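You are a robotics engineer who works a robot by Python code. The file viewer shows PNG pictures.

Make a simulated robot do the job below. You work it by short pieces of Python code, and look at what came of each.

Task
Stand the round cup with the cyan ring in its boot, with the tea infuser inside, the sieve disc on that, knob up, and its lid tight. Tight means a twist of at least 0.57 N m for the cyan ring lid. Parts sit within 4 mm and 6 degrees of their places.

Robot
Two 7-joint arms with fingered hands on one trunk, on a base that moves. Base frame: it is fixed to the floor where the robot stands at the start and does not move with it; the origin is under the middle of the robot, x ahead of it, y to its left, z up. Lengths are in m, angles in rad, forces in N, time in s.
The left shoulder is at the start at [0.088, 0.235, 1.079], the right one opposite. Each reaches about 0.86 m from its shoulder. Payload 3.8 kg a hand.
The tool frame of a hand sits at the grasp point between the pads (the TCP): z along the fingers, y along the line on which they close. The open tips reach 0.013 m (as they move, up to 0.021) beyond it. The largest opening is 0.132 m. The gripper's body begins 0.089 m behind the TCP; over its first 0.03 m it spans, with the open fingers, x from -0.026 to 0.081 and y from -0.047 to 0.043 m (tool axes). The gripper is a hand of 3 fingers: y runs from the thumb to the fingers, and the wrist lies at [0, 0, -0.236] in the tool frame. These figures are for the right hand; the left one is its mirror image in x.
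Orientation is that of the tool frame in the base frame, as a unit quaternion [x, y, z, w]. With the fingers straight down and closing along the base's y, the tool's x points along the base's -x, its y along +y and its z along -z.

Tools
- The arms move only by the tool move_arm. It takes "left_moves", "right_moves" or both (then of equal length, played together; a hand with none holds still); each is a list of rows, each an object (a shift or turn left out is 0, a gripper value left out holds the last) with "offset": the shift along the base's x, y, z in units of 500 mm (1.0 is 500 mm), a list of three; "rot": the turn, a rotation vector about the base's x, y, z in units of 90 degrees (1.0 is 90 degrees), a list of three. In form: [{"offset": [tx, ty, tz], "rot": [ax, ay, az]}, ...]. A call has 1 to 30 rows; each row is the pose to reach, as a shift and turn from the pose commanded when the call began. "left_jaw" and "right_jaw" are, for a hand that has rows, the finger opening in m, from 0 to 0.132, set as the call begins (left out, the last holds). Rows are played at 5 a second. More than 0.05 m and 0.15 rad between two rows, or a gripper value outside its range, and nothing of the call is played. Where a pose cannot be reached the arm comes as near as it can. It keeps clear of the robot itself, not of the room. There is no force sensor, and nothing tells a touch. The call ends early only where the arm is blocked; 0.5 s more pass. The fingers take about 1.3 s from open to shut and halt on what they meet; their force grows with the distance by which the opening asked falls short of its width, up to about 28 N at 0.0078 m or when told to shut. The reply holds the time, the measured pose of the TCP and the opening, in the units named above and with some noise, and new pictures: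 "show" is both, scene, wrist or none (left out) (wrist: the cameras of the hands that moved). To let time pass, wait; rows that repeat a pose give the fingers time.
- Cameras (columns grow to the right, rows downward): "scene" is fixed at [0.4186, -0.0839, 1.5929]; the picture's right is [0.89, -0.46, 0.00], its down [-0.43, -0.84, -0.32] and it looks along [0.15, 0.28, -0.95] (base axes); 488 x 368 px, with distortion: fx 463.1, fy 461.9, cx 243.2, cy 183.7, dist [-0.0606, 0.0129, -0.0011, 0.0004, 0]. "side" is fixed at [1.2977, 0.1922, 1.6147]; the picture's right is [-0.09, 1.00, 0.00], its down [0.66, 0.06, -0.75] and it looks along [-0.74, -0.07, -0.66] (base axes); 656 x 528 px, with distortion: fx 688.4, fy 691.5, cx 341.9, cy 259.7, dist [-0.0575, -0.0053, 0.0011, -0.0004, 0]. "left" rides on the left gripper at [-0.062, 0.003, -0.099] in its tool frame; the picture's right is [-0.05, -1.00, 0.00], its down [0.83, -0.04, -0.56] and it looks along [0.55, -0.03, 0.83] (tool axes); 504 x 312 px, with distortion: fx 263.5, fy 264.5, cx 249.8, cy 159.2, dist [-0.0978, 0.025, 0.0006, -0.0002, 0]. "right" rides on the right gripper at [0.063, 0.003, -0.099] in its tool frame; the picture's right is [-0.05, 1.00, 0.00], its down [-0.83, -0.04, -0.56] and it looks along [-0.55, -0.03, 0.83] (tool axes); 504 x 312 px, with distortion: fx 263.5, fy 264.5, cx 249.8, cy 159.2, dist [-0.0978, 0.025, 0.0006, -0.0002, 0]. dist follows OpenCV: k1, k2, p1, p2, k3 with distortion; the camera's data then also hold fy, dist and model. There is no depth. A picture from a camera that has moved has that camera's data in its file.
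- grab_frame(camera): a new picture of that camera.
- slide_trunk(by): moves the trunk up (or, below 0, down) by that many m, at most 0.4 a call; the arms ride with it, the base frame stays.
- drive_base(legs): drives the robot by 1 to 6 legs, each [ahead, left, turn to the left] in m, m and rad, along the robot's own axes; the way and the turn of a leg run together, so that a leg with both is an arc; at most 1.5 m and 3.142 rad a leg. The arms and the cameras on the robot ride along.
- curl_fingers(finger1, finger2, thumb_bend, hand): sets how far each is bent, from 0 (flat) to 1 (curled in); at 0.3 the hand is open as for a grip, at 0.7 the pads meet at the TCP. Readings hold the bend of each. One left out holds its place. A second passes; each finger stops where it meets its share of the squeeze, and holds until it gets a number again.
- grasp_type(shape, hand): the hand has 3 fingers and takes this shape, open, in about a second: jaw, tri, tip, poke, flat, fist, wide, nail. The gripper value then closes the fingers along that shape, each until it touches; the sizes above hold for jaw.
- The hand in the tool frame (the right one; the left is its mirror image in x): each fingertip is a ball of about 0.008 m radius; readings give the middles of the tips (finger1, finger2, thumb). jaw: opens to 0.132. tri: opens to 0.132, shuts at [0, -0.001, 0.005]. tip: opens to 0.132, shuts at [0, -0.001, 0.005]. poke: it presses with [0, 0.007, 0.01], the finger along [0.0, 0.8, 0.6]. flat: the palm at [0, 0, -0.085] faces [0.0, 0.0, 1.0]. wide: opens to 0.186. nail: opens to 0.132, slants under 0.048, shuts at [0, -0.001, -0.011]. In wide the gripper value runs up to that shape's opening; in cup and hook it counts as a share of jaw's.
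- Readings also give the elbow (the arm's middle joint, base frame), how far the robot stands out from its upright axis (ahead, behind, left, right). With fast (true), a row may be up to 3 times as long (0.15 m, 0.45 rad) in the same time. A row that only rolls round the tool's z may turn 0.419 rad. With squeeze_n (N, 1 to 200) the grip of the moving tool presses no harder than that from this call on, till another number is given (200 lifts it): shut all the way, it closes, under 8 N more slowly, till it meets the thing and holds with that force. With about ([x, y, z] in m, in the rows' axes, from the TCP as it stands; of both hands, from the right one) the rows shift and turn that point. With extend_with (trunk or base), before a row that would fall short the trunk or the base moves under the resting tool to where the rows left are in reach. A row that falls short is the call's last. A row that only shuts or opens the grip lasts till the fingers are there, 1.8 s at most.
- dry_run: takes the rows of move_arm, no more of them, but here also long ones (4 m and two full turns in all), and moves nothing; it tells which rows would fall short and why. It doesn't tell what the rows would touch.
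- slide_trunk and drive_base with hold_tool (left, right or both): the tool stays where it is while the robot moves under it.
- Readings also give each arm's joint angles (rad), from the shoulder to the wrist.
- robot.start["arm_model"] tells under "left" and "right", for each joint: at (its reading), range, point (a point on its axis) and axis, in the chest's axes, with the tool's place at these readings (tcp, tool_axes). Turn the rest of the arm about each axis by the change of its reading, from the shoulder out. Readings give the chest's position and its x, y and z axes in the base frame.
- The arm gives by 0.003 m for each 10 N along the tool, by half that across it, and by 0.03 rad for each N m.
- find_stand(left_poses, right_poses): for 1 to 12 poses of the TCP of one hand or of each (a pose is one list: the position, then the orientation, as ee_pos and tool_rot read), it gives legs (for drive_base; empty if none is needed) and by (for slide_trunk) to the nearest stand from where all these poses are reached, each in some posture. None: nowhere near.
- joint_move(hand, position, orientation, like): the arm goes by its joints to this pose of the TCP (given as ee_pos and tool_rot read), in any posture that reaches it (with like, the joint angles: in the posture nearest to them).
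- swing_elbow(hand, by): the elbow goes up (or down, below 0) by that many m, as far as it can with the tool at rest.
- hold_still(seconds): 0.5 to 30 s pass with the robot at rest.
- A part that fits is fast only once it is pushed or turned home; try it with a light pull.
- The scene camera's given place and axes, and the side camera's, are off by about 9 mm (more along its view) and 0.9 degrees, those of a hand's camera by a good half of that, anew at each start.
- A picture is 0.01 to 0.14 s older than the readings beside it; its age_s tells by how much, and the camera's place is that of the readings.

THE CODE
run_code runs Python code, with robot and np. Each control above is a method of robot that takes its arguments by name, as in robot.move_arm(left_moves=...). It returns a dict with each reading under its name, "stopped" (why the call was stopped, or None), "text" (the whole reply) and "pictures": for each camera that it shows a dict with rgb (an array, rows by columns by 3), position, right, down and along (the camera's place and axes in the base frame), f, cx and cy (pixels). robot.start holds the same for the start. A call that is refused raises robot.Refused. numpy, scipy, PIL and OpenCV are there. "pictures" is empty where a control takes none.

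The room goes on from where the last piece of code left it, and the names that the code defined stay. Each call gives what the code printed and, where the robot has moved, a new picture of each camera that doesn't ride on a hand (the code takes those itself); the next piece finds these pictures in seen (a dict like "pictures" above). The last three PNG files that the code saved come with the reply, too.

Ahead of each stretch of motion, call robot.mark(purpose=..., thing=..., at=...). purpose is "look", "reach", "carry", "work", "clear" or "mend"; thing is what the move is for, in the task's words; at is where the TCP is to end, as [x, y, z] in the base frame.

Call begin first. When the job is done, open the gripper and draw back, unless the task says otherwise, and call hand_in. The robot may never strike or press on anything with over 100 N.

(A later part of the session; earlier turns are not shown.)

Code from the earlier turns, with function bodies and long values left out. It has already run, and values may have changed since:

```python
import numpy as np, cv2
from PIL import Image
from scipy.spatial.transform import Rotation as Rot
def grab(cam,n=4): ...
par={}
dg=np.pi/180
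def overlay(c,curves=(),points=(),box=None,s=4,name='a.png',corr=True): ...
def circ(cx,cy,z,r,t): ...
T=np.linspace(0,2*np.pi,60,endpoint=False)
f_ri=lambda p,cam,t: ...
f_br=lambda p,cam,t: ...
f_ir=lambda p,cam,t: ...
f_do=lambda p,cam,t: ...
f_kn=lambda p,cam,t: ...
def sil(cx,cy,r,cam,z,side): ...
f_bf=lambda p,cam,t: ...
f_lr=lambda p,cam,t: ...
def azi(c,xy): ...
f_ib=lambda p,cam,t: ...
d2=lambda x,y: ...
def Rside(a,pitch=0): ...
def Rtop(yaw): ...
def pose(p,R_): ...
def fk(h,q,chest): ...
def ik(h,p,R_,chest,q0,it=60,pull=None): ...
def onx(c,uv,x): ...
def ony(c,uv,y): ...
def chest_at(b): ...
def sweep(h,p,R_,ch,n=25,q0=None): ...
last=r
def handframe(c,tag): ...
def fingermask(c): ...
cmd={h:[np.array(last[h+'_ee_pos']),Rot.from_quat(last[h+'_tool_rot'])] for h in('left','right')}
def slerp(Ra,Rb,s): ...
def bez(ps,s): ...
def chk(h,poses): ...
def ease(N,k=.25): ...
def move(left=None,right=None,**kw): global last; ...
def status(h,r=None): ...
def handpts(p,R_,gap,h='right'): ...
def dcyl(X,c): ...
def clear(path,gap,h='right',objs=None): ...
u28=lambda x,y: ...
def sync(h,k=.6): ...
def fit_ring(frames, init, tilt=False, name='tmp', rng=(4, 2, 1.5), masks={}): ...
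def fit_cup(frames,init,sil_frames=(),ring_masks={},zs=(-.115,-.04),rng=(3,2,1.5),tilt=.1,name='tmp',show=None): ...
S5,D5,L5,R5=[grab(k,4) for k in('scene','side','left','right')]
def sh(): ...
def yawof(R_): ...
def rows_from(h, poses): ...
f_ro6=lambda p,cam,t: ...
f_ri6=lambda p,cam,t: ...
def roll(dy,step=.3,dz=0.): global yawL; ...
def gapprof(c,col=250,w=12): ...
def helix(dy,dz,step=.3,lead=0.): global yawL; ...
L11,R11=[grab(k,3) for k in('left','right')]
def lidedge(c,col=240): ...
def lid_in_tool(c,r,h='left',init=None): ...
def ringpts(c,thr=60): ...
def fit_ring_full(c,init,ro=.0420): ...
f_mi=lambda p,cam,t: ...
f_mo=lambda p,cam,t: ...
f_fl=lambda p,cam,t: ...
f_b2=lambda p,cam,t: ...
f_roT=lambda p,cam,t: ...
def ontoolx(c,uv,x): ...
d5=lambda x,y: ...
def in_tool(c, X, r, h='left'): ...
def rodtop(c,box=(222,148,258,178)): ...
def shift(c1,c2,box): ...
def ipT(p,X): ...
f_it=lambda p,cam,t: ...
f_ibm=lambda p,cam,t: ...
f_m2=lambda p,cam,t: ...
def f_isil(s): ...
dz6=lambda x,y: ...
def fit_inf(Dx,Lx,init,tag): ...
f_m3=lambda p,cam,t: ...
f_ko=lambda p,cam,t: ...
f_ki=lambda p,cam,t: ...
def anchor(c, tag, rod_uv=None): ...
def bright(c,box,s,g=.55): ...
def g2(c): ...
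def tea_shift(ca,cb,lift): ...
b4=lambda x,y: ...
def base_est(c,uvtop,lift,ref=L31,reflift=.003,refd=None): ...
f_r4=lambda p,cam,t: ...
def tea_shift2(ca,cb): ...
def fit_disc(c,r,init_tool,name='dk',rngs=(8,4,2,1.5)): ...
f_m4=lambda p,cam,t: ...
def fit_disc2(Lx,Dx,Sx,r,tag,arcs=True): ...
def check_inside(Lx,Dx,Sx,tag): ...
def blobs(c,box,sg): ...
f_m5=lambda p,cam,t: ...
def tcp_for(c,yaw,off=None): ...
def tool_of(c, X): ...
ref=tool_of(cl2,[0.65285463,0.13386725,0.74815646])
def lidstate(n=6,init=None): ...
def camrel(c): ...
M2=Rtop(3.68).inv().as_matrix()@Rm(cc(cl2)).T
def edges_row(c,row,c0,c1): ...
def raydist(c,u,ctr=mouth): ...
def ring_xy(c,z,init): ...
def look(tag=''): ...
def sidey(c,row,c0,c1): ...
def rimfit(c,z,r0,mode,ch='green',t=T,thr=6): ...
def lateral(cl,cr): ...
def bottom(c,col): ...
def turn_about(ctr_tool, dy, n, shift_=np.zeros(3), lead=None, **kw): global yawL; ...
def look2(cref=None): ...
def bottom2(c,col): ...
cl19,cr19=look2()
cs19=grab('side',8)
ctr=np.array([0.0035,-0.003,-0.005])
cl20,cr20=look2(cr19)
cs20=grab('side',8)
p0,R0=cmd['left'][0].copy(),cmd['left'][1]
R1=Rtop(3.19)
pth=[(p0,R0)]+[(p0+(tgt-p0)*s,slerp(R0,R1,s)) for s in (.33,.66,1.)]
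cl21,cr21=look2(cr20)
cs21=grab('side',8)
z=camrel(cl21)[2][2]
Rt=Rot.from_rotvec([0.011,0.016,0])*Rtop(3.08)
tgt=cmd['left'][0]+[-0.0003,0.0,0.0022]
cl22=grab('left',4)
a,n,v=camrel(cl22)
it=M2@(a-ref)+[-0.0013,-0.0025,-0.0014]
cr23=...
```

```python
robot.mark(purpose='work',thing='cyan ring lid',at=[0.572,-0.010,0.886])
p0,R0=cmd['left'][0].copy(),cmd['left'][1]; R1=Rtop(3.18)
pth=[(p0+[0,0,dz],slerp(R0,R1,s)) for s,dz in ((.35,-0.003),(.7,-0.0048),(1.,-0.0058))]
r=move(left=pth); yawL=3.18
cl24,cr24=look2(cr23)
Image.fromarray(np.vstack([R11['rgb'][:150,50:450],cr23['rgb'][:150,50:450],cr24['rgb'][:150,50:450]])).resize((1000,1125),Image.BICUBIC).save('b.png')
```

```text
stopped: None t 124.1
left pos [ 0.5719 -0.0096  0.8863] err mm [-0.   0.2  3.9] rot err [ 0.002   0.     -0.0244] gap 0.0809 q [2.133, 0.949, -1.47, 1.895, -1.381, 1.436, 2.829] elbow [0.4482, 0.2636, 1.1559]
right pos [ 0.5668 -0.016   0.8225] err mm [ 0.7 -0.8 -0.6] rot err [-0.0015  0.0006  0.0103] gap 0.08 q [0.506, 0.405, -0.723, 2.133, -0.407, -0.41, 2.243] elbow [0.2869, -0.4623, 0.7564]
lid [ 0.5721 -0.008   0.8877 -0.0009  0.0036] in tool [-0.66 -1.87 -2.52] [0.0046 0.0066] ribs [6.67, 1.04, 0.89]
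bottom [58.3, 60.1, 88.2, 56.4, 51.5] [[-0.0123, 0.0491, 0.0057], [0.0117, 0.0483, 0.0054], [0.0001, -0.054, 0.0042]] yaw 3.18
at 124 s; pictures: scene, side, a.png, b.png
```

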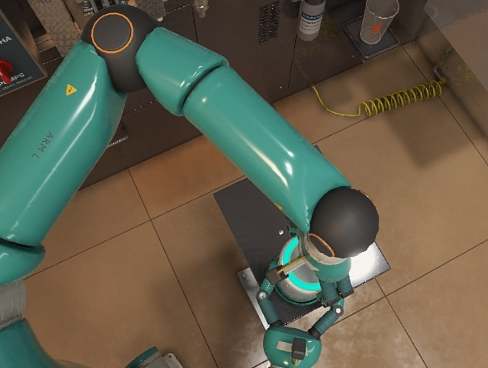

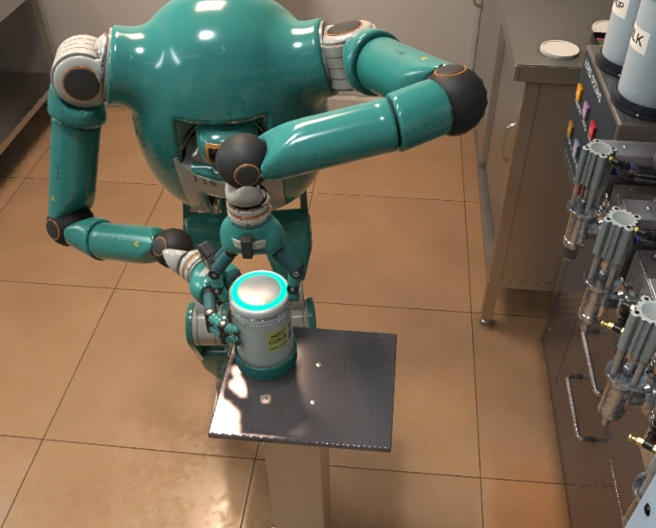

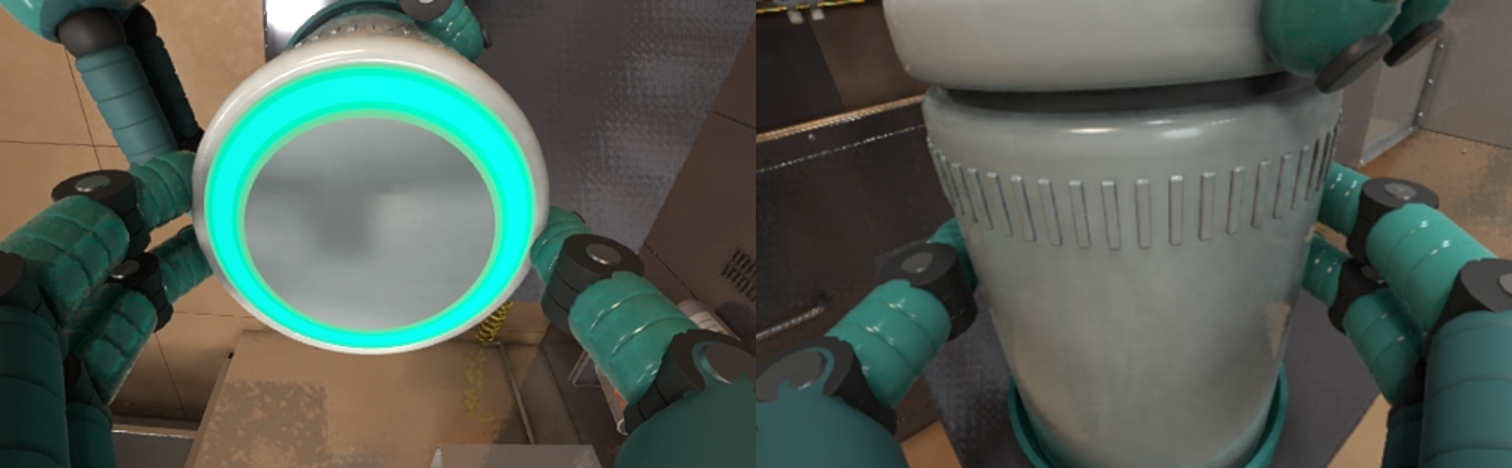

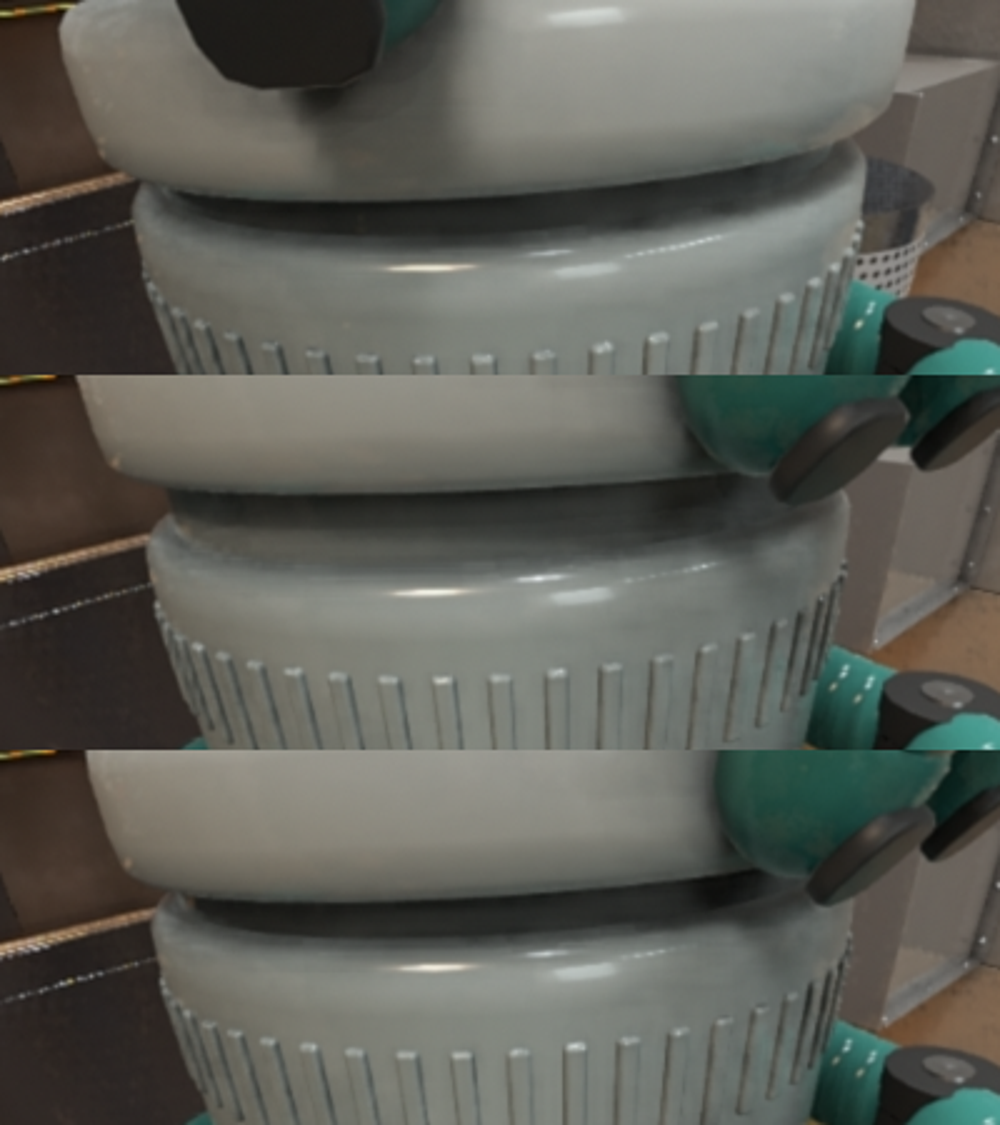

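```python
robot.mark(purpose='work',thing='cyan ring lid',at=[0.572,-0.009,0.883])
ctr=np.array([-0.0007,-0.0019,-0.0025])
r=turn_about(ctr,-0.27,2,shift_=[0,0,0.0003])
cl25,cr25=look2(cr24)
```

```text
stopped: None t 124.9
left pos [ 0.5718 -0.0098  0.8861] err mm [0.4 0.1 3.4] rot err [-0.002   0.0002  0.0052] gap 0.0809 q [2.14, 0.949, -1.473, 1.897, -1.375, 1.435, 2.587] elbow [0.4482, 0.2636, 1.1559]
right pos [ 0.5667 -0.0158  0.8226] err mm [ 0.6 -0.6 -0.5] rot err [-0.0021  0.0019 -0.0018] gap 0.0799 q [0.503, 0.394, -0.723, 2.138, -0.415, -0.421, 2.239] elbow [0.2877, -0.4575, 0.7556]
lid [ 0.571  -0.0092  0.8883  0.0007  0.0056] in tool [-0.8  -2.   -2.55] [0.0043 0.0073] ribs [-2.0, 0.53, 0.86]
bottom [59.3, 61.6, 88.7, 57.8, 81.0] [[-0.0123, 0.0491, 0.0057], [0.0117, 0.0483, 0.0054], [0.0001, -0.054, 0.0042]] yaw 2.91
at 125 s; pictures: scene, side, a.png
```

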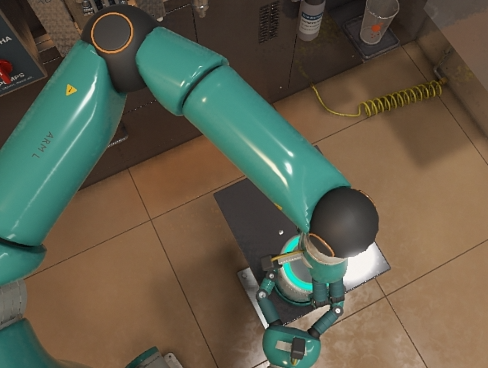

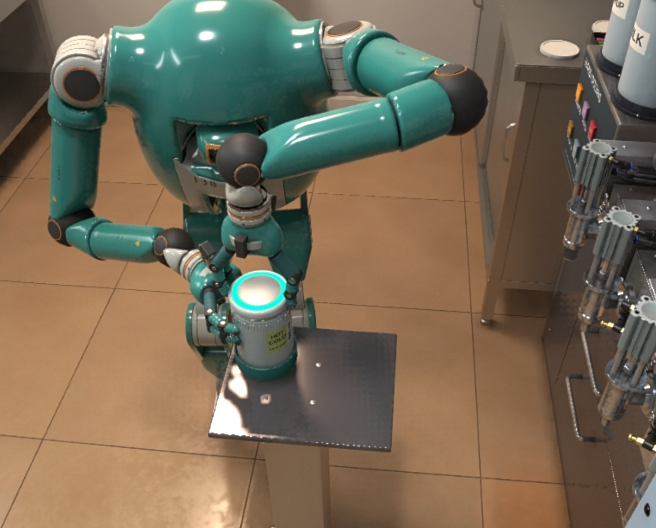

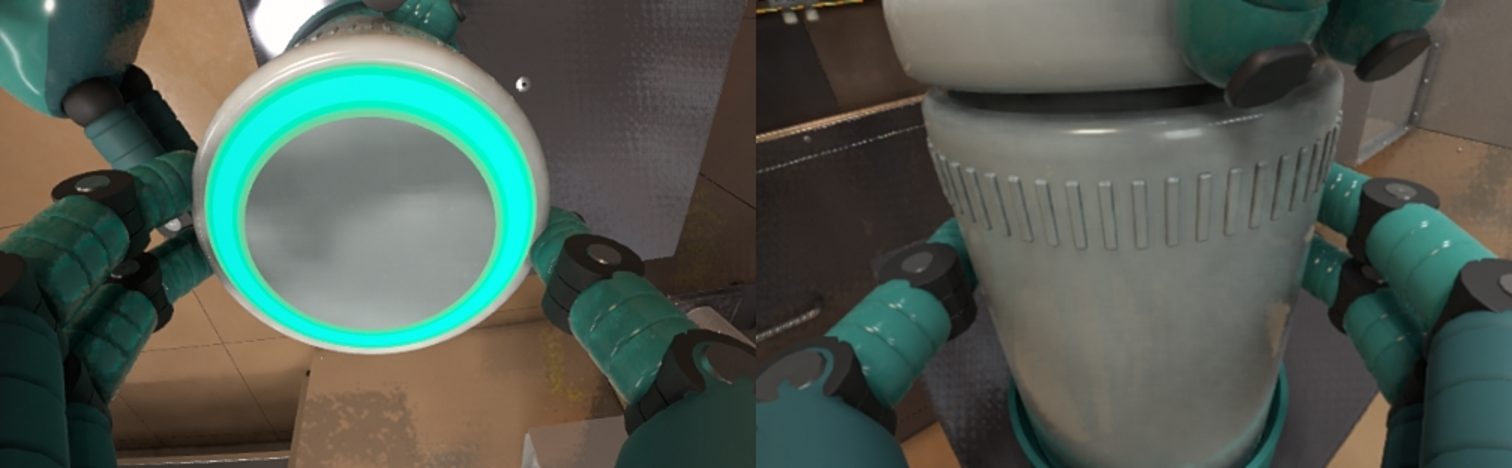

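```python
def lag():
    e=lambda h:(Rot.from_quat(last[h+'_tool_rot'])*cmd[h][1].inv()).as_rotvec()[2]
    return float(e('left')),float(e('right'))
pitch=0.0046/(2*np.pi)
def screw(dy,extra=0.,step=.3):
    try: return turn_about(ctr,dy,int(np.ceil(abs(dy)/step-1e-6)),shift_=[0,0,dy*pitch+extra])
    except robot.Refused as e:
        print('refused',e); return turn_about(ctr,dy,int(np.ceil(abs(dy)/.145)),shift_=[0,0,dy*pitch+extra])
r=screw(-0.5,0.0005,step=.25); print(lag())
if lag()[0]<0.016:
    r=screw(-3.0,0.0005); print(lag())
cl26,cr26=look2(cr25)
```

```text
stopped: None t 125.6
left pos [ 0.5709 -0.0097  0.8852] err mm [0.5 0.1 2.4] rot err [-0.0066 -0.006   0.0077] gap 0.0809 q [2.108, 0.955, -1.433, 1.906, -1.396, 1.454, 2.096] elbow [0.4507, 0.2648, 1.1485]
right pos [ 0.5666 -0.0158  0.8226] err mm [ 0.5 -0.6 -0.5] rot err [-0.0034  0.0013 -0.0005] gap 0.0798 q [0.501, 0.393, -0.723, 2.138, -0.417, -0.421, 2.238] elbow [0.2877, -0.4575, 0.7556]
(0.007729578029019179, -0.0004941726181594535)
stopped: None t 128.0
left pos [ 0.571  -0.0058  0.883 ] err mm [-0.6  0.2  1.9] rot err [-0.0037 -0.0052  0.0034] gap 0.0803 q [2.0, 0.941, -1.299, 1.908, -1.456, 1.552, -0.895] elbow [0.4507, 0.2705, 1.1193]
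right pos [ 0.5664 -0.0161  0.8231] err mm [ 0.3 -0.9  0. ] rot err [-0.0021  0.0019 -0.0055] gap 0.0793 q [0.503, 0.391, -0.723, 2.138, -0.421, -0.424, 2.238] elbow [0.2858, -0.4552, 0.7555]
(0.003445510597103266, -0.005532513658621224)
lid [ 0.5711 -0.0072  0.8858 -0.0026 -0.0027] in tool [-0.83 -2.4  -2.69] [-0.0021  0.0072] ribs [-1.99, 0.06, 0.75]
bottom [69.1, 72.1, 88.8, 40.3, 80.4] [[-0.0123, 0.0491, 0.0057], [0.0117, 0.0483, 0.0054], [0.0001, -0.054, 0.0042]] yaw -0.59
at 128 s; pictures: scene, side, a.png
```

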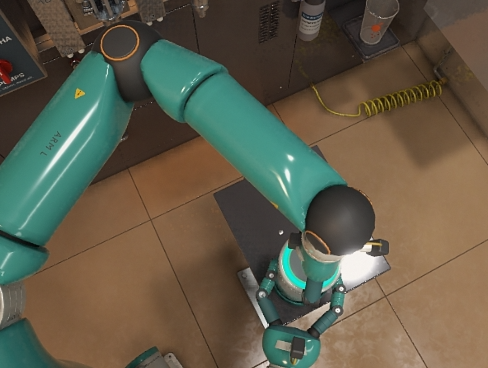

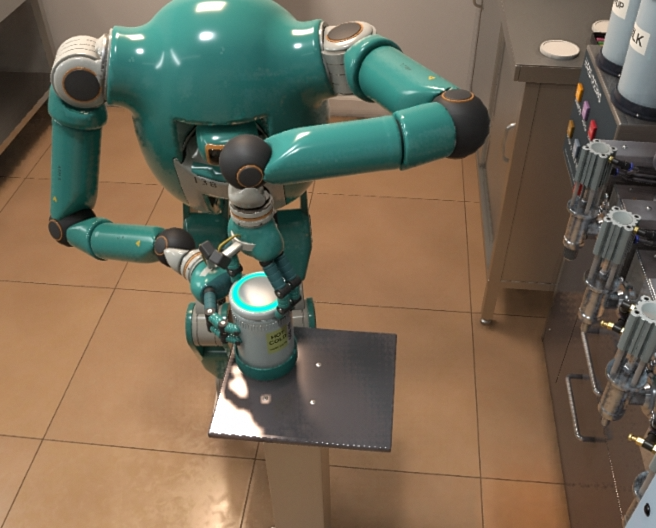

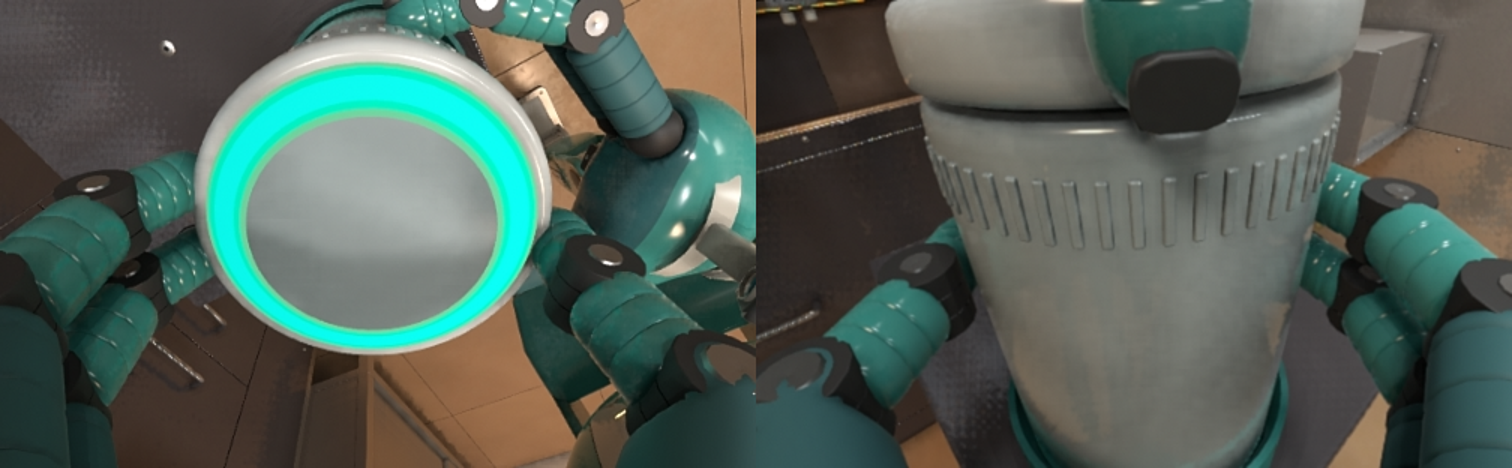

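```python
r=screw(-0.6); print(yawL,lag())
while lag()[0]<0.014 and yawL>-2.35:
    r=screw(-0.2); print(round(yawL,2),lag())
cl27,cr27=look2(cr26)
```

```text
stopped: None t 128.8
left pos [ 0.5724 -0.0066  0.8836] err mm [-0.2 -0.   2.9] rot err [-0.0044  0.0006  0.0035] gap 0.0803 q [1.991, 0.935, -1.288, 1.899, -1.461, 1.56, -1.497] elbow [0.4502, 0.2683, 1.1199]
right pos [ 0.5666 -0.0161  0.8231] err mm [ 0.5 -0.9  0. ] rot err [-0.0027  0.0032 -0.0049] gap 0.0793 q [0.501, 0.389, -0.723, 2.136, -0.421, -0.422, 2.239] elbow [0.2833, -0.4598, 0.7543]
-1.19 (0.0034539693506232157, -0.004939803158744157)
stopped: None t 129.4
left pos [ 0.5727 -0.0067  0.8835] err mm [-0.2  0.2  2.9] rot err [-0.0003  0.0028  0.0161] gap 0.0803 q [1.983, 0.93, -1.279, 1.894, -1.463, 1.571, -1.686] elbow [0.4547, 0.2671, 1.1176]
right pos [ 0.5666 -0.0161  0.8231] err mm [ 0.5 -0.9  0. ] rot err [-0.0008  0.0025 -0.0094] gap 0.0793 q [0.497, 0.384, -0.721, 2.138, -0.426, -0.426, 2.238] elbow [0.2848, -0.4547, 0.7532]
-1.39 (0.016148118955747966, -0.009385209064792002)
lid [ 0.5717 -0.0088  0.8848 -0.0034  0.0008] in tool [-0.91 -2.33 -2.7 ] [0.002  0.0061] ribs [-0.84, -0.19, 0.73]
bottom [29.4, 74.5, 88.8, 71.2, 65.7] [[-0.0123, 0.0491, 0.0057], [0.0117, 0.0483, 0.0054], [0.0001, -0.054, 0.0042]] yaw -1.39
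at 129 s; pictures: scene, side, a.png
```

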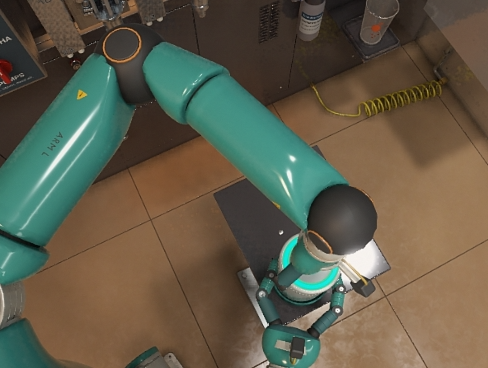

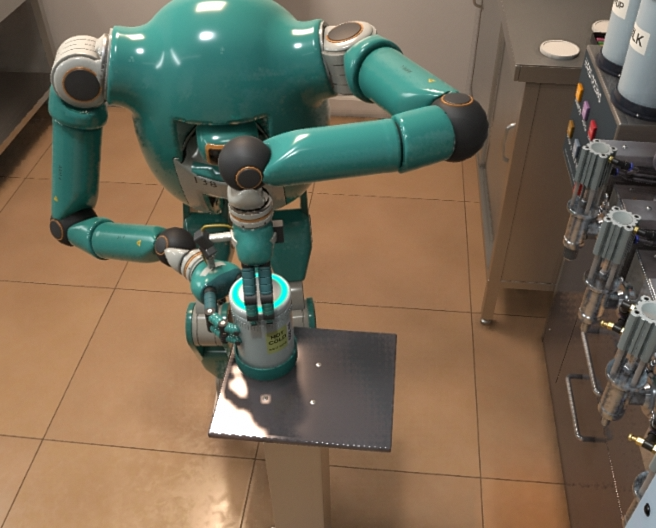

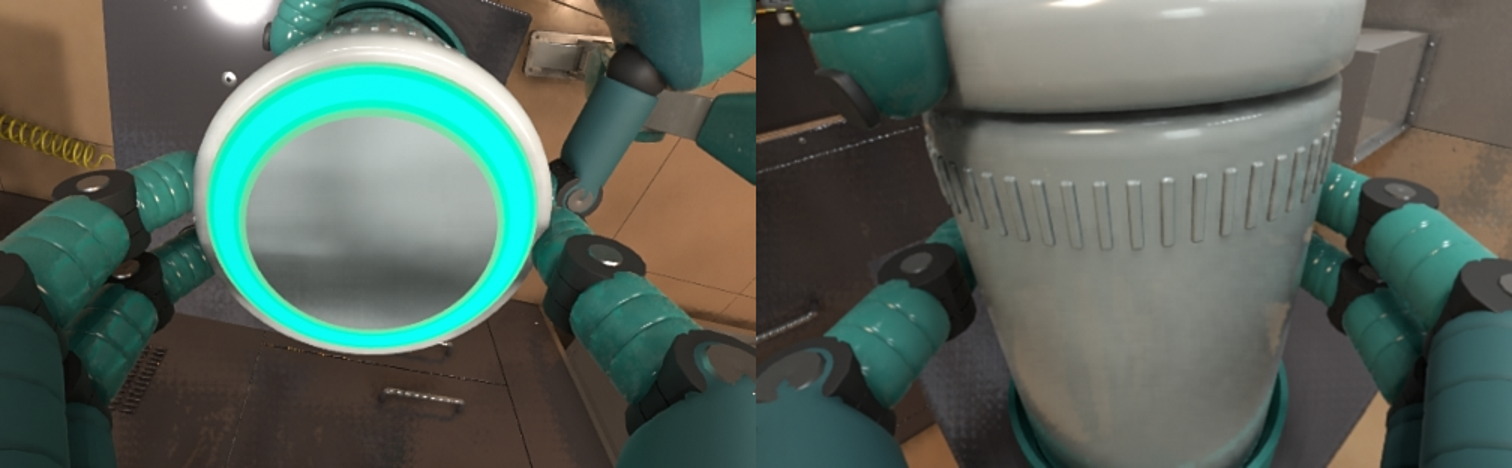

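```python
prev=cr27
for k in range(5):
    r=screw(-0.11); cr=grab('right',3); s=shift(cr27,cr,(170,125,340,190)); L_,R_=lag()
    print(round(yawL,2),'lag',round(L_,4),round(R_,4),'ribs',[float(x) for x in s],'q7 lag',round(last['left_joint angles'][6]-yawL,3))
    if L_>0.037 or abs(s[0])>6 or s[2]<0.5: break
cl28,cr28=look2(cr27)
```

```text
stopped: None t 129.9
left pos [ 0.5729 -0.0067  0.8834] err mm [-0.1  0.4  2.9] rot err [-0.0027 -0.0029  0.0183] gap 0.0803 q [1.979, 0.93, -1.272, 1.897, -1.47, 1.573, -1.791] elbow [0.4521, 0.2671, 1.1152]
right pos [ 0.5667 -0.016   0.8231] err mm [ 0.6 -0.8  0. ] rot err [-0.0014  0.0038 -0.0163] gap 0.0792 q [0.494, 0.377, -0.719, 2.138, -0.433, -0.429, 2.236] elbow [0.2819, -0.4539, 0.7577]
-1.5 lag 0.0183 -0.0163 ribs [-0.78, -0.08, 0.96] q7 lag -0.291
stopped: None t 130.6
left pos [ 0.5735 -0.007   0.8824] err mm [0.4 0.3 2. ] rot err [-0.0015 -0.0042  0.0335] gap 0.0803 q [1.974, 0.929, -1.267, 1.895, -1.471, 1.578, -1.888] elbow [0.4559, 0.2656, 1.1157]
right pos [ 0.5668 -0.0159  0.8231] err mm [ 0.7 -0.7  0. ] rot err [-0.0008  0.0025 -0.0258] gap 0.0792 q [0.49, 0.368, -0.719, 2.138, -0.44, -0.433, 2.234] elbow [0.2792, -0.4511, 0.753]
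-1.61 lag 0.0335 -0.0258 ribs [-1.82, 0.02, 0.95] q7 lag -0.278
stopped: None t 131.2
left pos [ 0.5736 -0.0071  0.8823] err mm [0.5 0.4 2. ] rot err [-0.0017 -0.0041  0.0388] gap 0.0803 q [1.969, 0.929, -1.262, 1.895, -1.475, 1.58, -1.991] elbow [0.4541, 0.269, 1.1134]
right pos [ 0.5669 -0.016   0.8231] err mm [ 0.8 -0.8  0. ] rot err [-0.0008  0.0025 -0.0258] gap 0.0793 q [0.487, 0.365, -0.717, 2.138, -0.443, -0.435, 2.232] elbow [0.2789, -0.4492, 0.7509]
-1.72 lag 0.0388 -0.0258 ribs [-2.66, -0.05, 0.92] q7 lag -0.271
lid [ 0.5709 -0.0066  0.8845 -0.0042 -0.0007] in tool [-1.09 -2.39 -2.77] [0.0004 0.0094] ribs [-2.59, -0.34, 0.94]
bottom [71.8, 75.6, 89.1, 72.4, 66.8] [[-0.0123, 0.0491, 0.0057], [0.0117, 0.0483, 0.0054], [0.0001, -0.054, 0.0042]] yaw -1.72
at 131 s; pictures: scene, side, a.png
```

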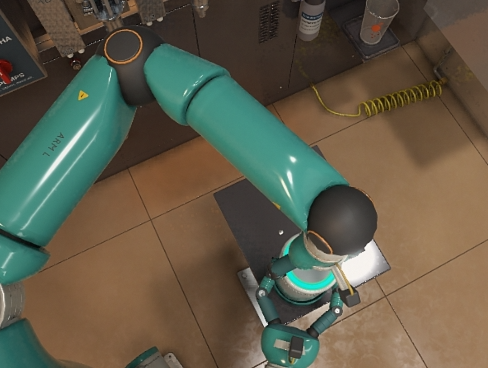

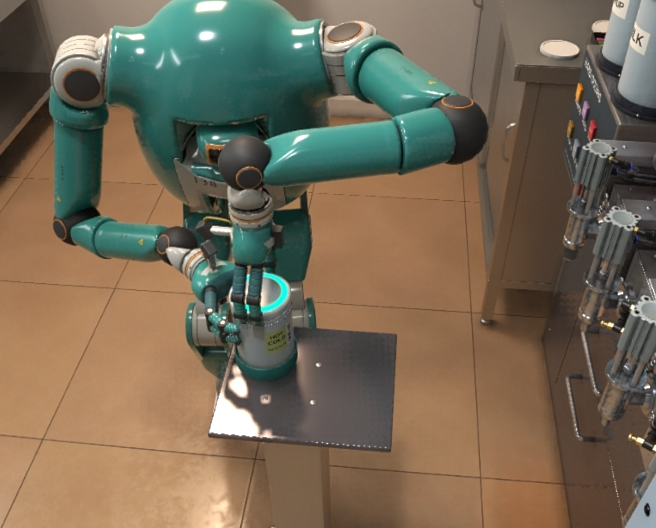

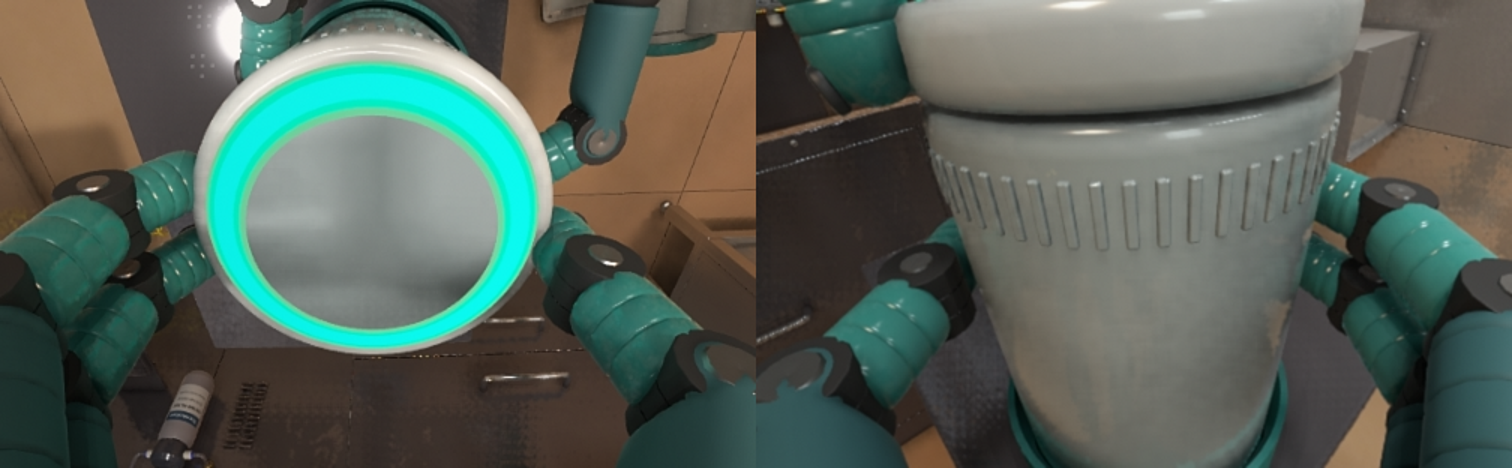

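```python
r=screw(-0.11); print(lag(),'q7 lag',round(last['left_joint angles'][6]-yawL,3))
cl29,cr29=look2(cr28); cs29=grab('side',6)
```

```text
stopped: None t 131.8
left pos [ 0.5751 -0.0068  0.8814] err mm [2.  0.9 1.2] rot err [-0.0004 -0.0028  0.0494] gap 0.0804 q [1.967, 0.923, -1.257, 1.89, -1.477, 1.587, -2.093] elbow [0.4534, 0.2676, 1.1106]
right pos [ 0.5671 -0.0161  0.8221] err mm [ 1.  -0.9 -1. ] rot err [-0.0014  0.0038 -0.0404] gap 0.0789 q [0.478, 0.351, -0.714, 2.138, -0.457, -0.443, 2.229] elbow [0.2739, -0.449, 0.7528]
(0.04944976275467328, -0.040418981379901534) q7 lag -0.263
lid [ 0.5727 -0.0079  0.8855 -0.0023  0.0007] in tool [-1.35 -2.32 -2.83] [0.0005 0.0097] ribs [-8.0, -1.0, 0.8430628180503845]
bottom [72.1, 75.8, 89.0, 72.4, 66.5] [[-0.0123, 0.0491, 0.0057], [0.0117, 0.0483, 0.0054], [0.0001, -0.054, 0.0042]] yaw -1.83
at 132 s; pictures: scene, side, a.png
```

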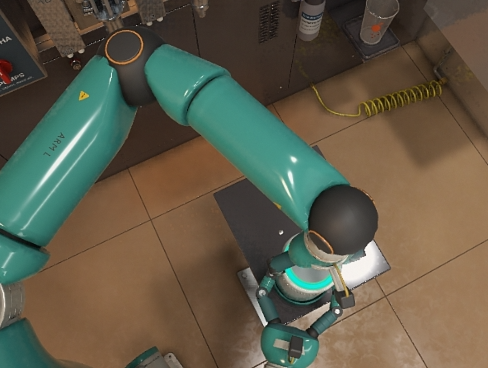

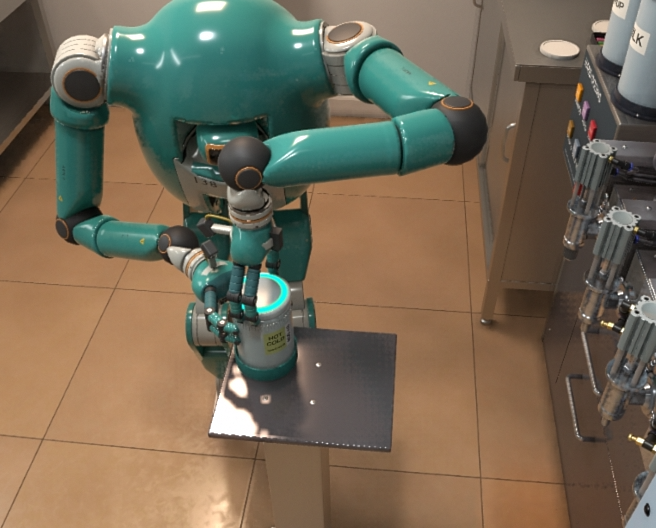

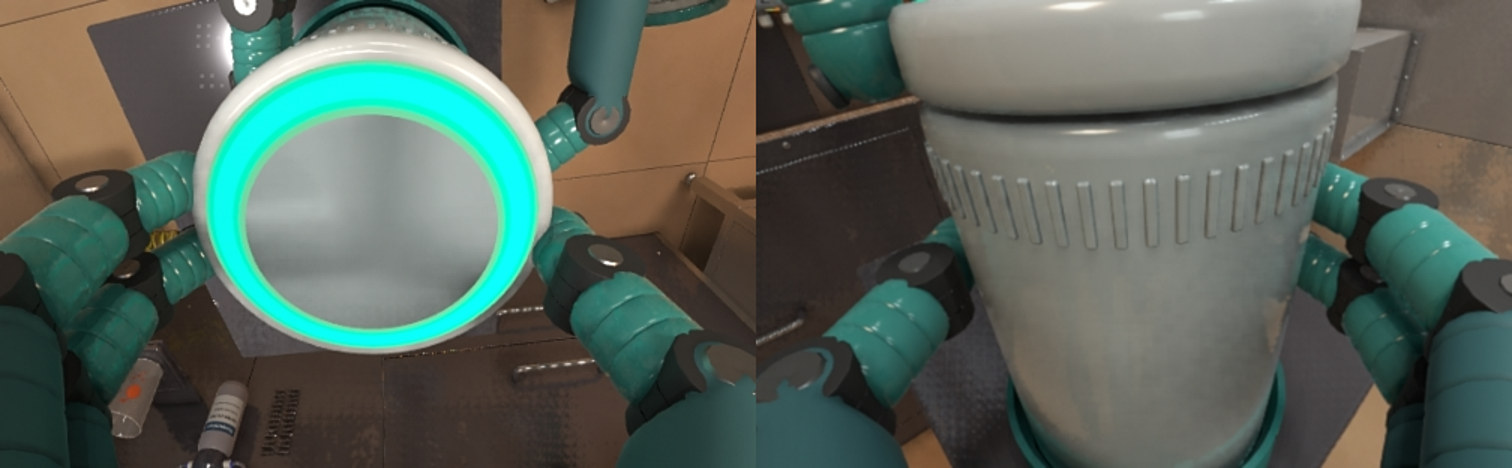

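```python
p0,R0=cmd['left'][0].copy(),cmd['left'][1]
R1=Rot.from_rotvec([0,0,0.07])*R0
end=p0+[-0.01,0.11,0.11]
robot.mark(purpose='clear',thing='cyan ring lid',at=[round(float(x),4) for x in end])
ctrl=[p0+[0,0,0.003],p0+[0,0,0.06],p0+[0,0.03,0.10],end]
pth=[(p0+[0,0,0.0015],R1),(p0+[0,0,0.003],R1)]+[(bez(ctrl,s),R1) for s in ease(7)]
print(np.round([np.linalg.norm(a[0]-b[0]) for a,b in zip([(p0,0)]+pth[:-1],pth)],3))
d=robot.dry_run(left_moves=rows_from('left',pth)); print(d['text'])
if 'every row' in d['text']:
    r=move(left=pth,left_jaw=0.114); yawL+=0.07
    cs30=grab('side',8); csc30=grab('scene',8); cr30=grab('right',4)
    v,bot=fit_cup([cs30,csc30],[0.572,-0.008,0.885],sil_frames=[(cr30,1,-.11,-.03),(cr30,-1,-.05,-.03)])
    Image.fromarray(np.hstack([cs30['rgb'][255:390,205:315],csc30['rgb'][215:350,255:365]])).resize((1540,945),Image.BICUBIC).save('a.png')
    print([bottom2(cr30,col) for col in (130,170,270,320)], last['right_fingertips'])
```

```text
[0.001 0.002 0.015 0.026 0.024 0.025 0.028 0.033 0.02 ]
every row is in reach
left fingertips at the last pose, as now bent (base frame): [[0.609, 0.082, 0.985], [0.614, 0.105, 0.985], [0.511, 0.112, 0.986]]
stopped: None t 134.0
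left pos [0.5636 0.1027 0.9909] err mm [0.5 0.4 0.7] rot err [-0.0013  0.0015 -0.0006] gap 0.1129 q [2.035, 1.237, -1.108, 1.897, -1.278, 1.772, -2.311] elbow [0.39, 0.3334, 1.1597]
right pos [ 0.5668 -0.0161  0.8219] err mm [ 0.7 -0.9 -1.2] rot err [-0.0008  0.0025 -0.0042] gap 0.0796 q [0.497, 0.391, -0.723, 2.133, -0.421, -0.417, 2.241] elbow [0.2822, -0.4587, 0.7564]
('tmp', 0, 'o') 60 mean -0.05 rms 0.48
('tmp', 0, 'i') 60 mean 0.09 rms 0.47
('tmp', 1, 'o') 60 mean -0.19 rms 0.34
('tmp', 1, 'i') 60 mean 0.52 rms 0.72
('tmp', 0, 's') 11 mean -0.64 rms 1.49
('tmp', 1, 's') 13 mean 0.03 rms 0.63
top [ 0.5716 -0.0081  0.8853 -0.0185 -0.0266] bottom [ 0.5756 -0.0109  0.7368]
[71.7, 75.4, 71.8, 66.0] [[0.0128, 0.0484, 0.0055], [-0.0117, 0.0473, 0.0051], [0.0006, -0.0516, 0.0045]]
at 134 s; pictures: scene, side, a.png
```

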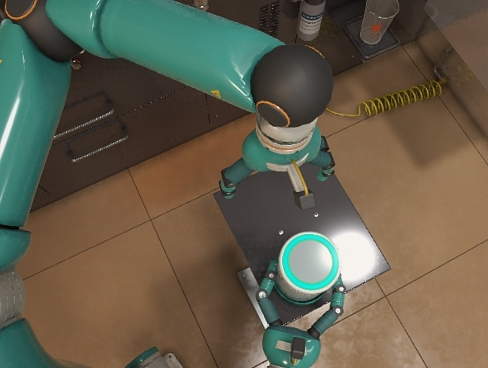

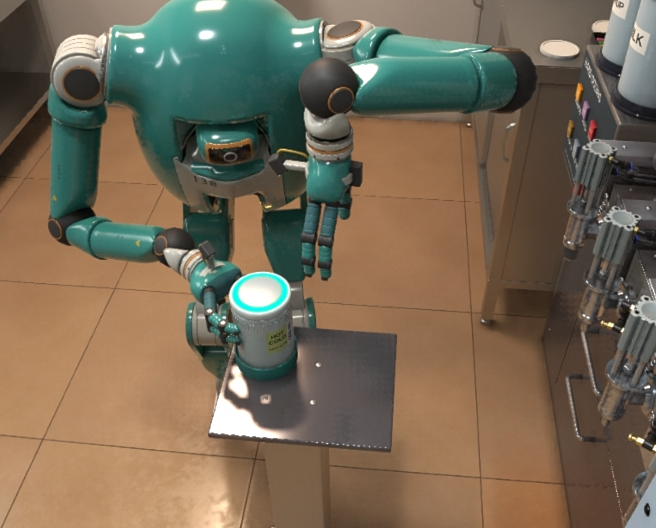

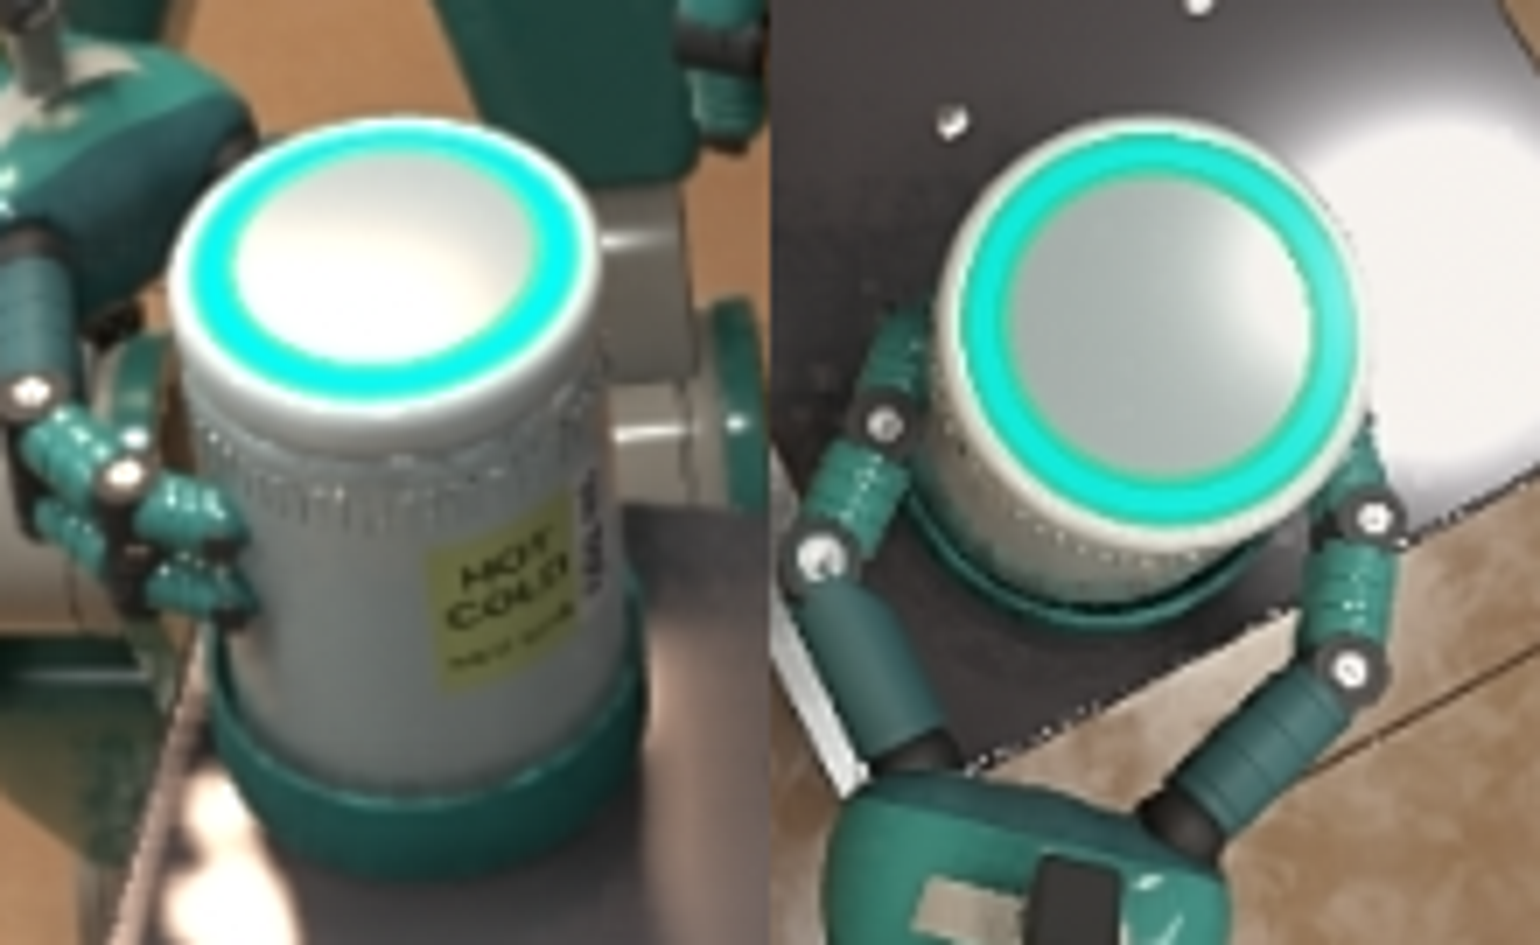

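```python
print({k:np.round(v,4) for k,v in par.items() if not str(k).startswith(('p','c'))} if len(par)<40 else list(par.keys()))
cl30=grab('left',6)
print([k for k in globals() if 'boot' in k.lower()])
overlay(cr30,[circ(0.5716,-0.0095,0.7625,0.053,T),circ(0.5716,-0.0095,0.7625,0.050,T),circ(0.5716,-0.0085,0.7625,0.047,T)],box=(130,220,400,312),s=5,name='a.png')
Image.fromarray(cl30['rgb']).resize((1008,624),Image.BICUBIC).save('b.png')
```

```text
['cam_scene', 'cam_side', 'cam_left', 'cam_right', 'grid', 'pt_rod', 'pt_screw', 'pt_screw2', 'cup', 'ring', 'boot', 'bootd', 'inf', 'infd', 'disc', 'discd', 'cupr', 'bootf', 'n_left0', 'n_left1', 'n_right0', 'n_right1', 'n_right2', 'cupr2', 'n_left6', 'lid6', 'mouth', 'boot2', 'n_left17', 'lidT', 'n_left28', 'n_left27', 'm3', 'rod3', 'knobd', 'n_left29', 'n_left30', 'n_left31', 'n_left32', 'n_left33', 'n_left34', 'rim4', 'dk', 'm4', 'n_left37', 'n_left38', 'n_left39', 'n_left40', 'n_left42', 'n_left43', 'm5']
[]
at 134 s; pictures: a.png, b.png
```

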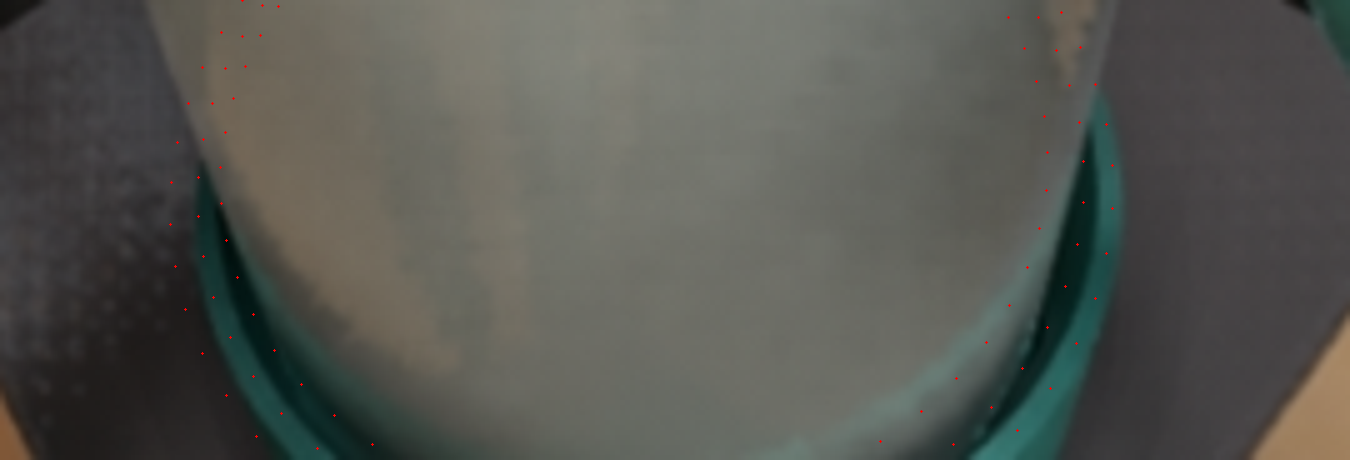

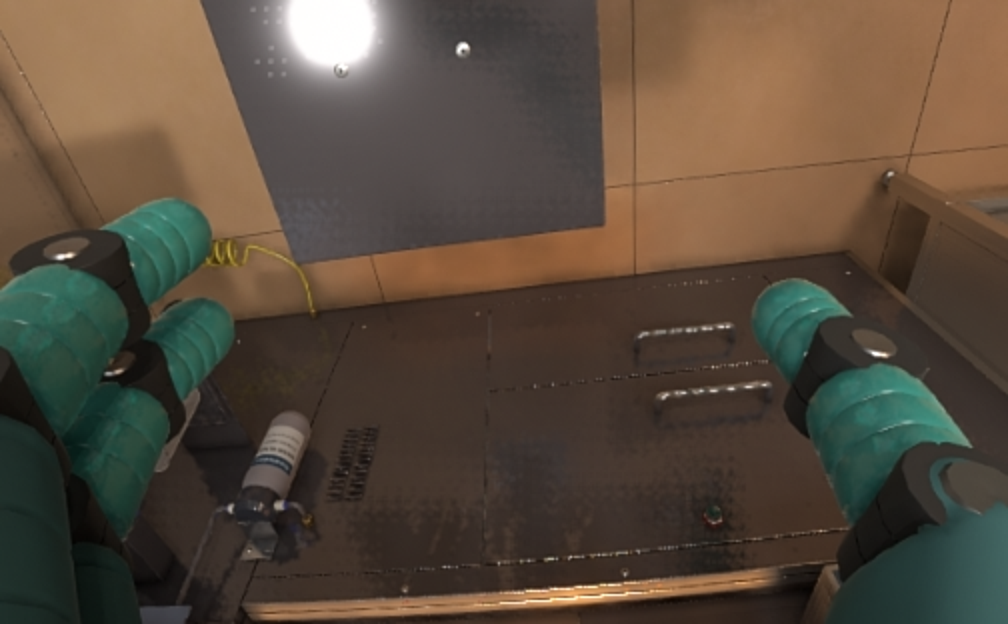

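```python
p0,R0=cmd['right'][0].copy(),cmd['right'][1]
back=-np.array([np.cos(50*dg),np.sin(50*dg),0])
end=p0+0.095*back+[0,0,0.02]
robot.mark(purpose='clear',thing='round cup with the cyan ring',at=[round(float(x),4) for x in end])
pth=[(p0,R0),(p0+0.001*back,R0)]+[(p0+(end-p0)*s,R0) for s in ease(5)]
d=robot.dry_run(right_moves=rows_from('right',pth)); print(d['text'])
if 'every row' in d['text']:
    r=move(right=pth,right_jaw=0.12)
    cs31=grab('side',8); csc31=grab('scene',8); cr31=grab('right',6)
    v,bot=fit_cup([cs31,csc31],[0.5716,-0.008,0.885],sil_frames=[(cr31,1,-.11,-.03),(cr31,-1,-.11,-.03)])
    print('boot',shift(cs30,cs31,(240,360,296,378)),'lid',shift(cs30,cs31,(236,272,290,312)))
    Image.fromarray(np.hstack([cs31['rgb'][255:390,205:315],csc31['rgb'][215:350,255:365]])).resize((1540,945),Image.BICUBIC).save('a.png')
    Image.fromarray(cr31['rgb']).resize((1260,780),Image.BICUBIC).save('b.png')
```

```text
every row is in reach
right fingertips at the last pose, as now bent (base frame): [[0.545, -0.115, 0.854], [0.545, -0.115, 0.83], [0.468, -0.052, 0.843]]
stopped: None t 137.1
left pos [0.5636 0.103  0.9892] err mm [ 0.5  0.7 -1. ] rot err [ 0.0015  0.0013 -0.0006] gap 0.1129 q [2.086, 1.248, -1.148, 1.892, -1.257, 1.761, -2.316] elbow [0.3851, 0.3362, 1.1626]
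right pos [ 0.5068 -0.0902  0.8426] err mm [ 1.8 -2.2 -0.5] rot err [-0.0008  0.0025 -0.0005] gap 0.12 q [0.265, 0.567, -0.689, 2.428, -0.431, -0.415, 2.227] elbow [0.2223, -0.5283, 0.7756]
('tmp', 0, 'o') 60 mean 0.14 rms 0.31
('tmp', 0, 'i') 60 mean 0.24 rms 0.43
('tmp', 1, 'o') 60 mean -0.24 rms 0.25
('tmp', 1, 'i') 60 mean 0.48 rms 0.54
('tmp', 0, 's') 14 mean -0.09 rms 0.72
('tmp', 1, 's') 14 mean 0.04 rms 0.33
top [ 0.5716 -0.0077  0.8853 -0.0071 -0.0043] bottom [ 0.5723 -0.0087  0.7367]
boot (np.float64(0.02), np.float64(-0.07), 0.99) lid (np.float64(-0.08), np.float64(-0.03), 0.98)
at 137 s; pictures: scene, side, a.png, b.png
```

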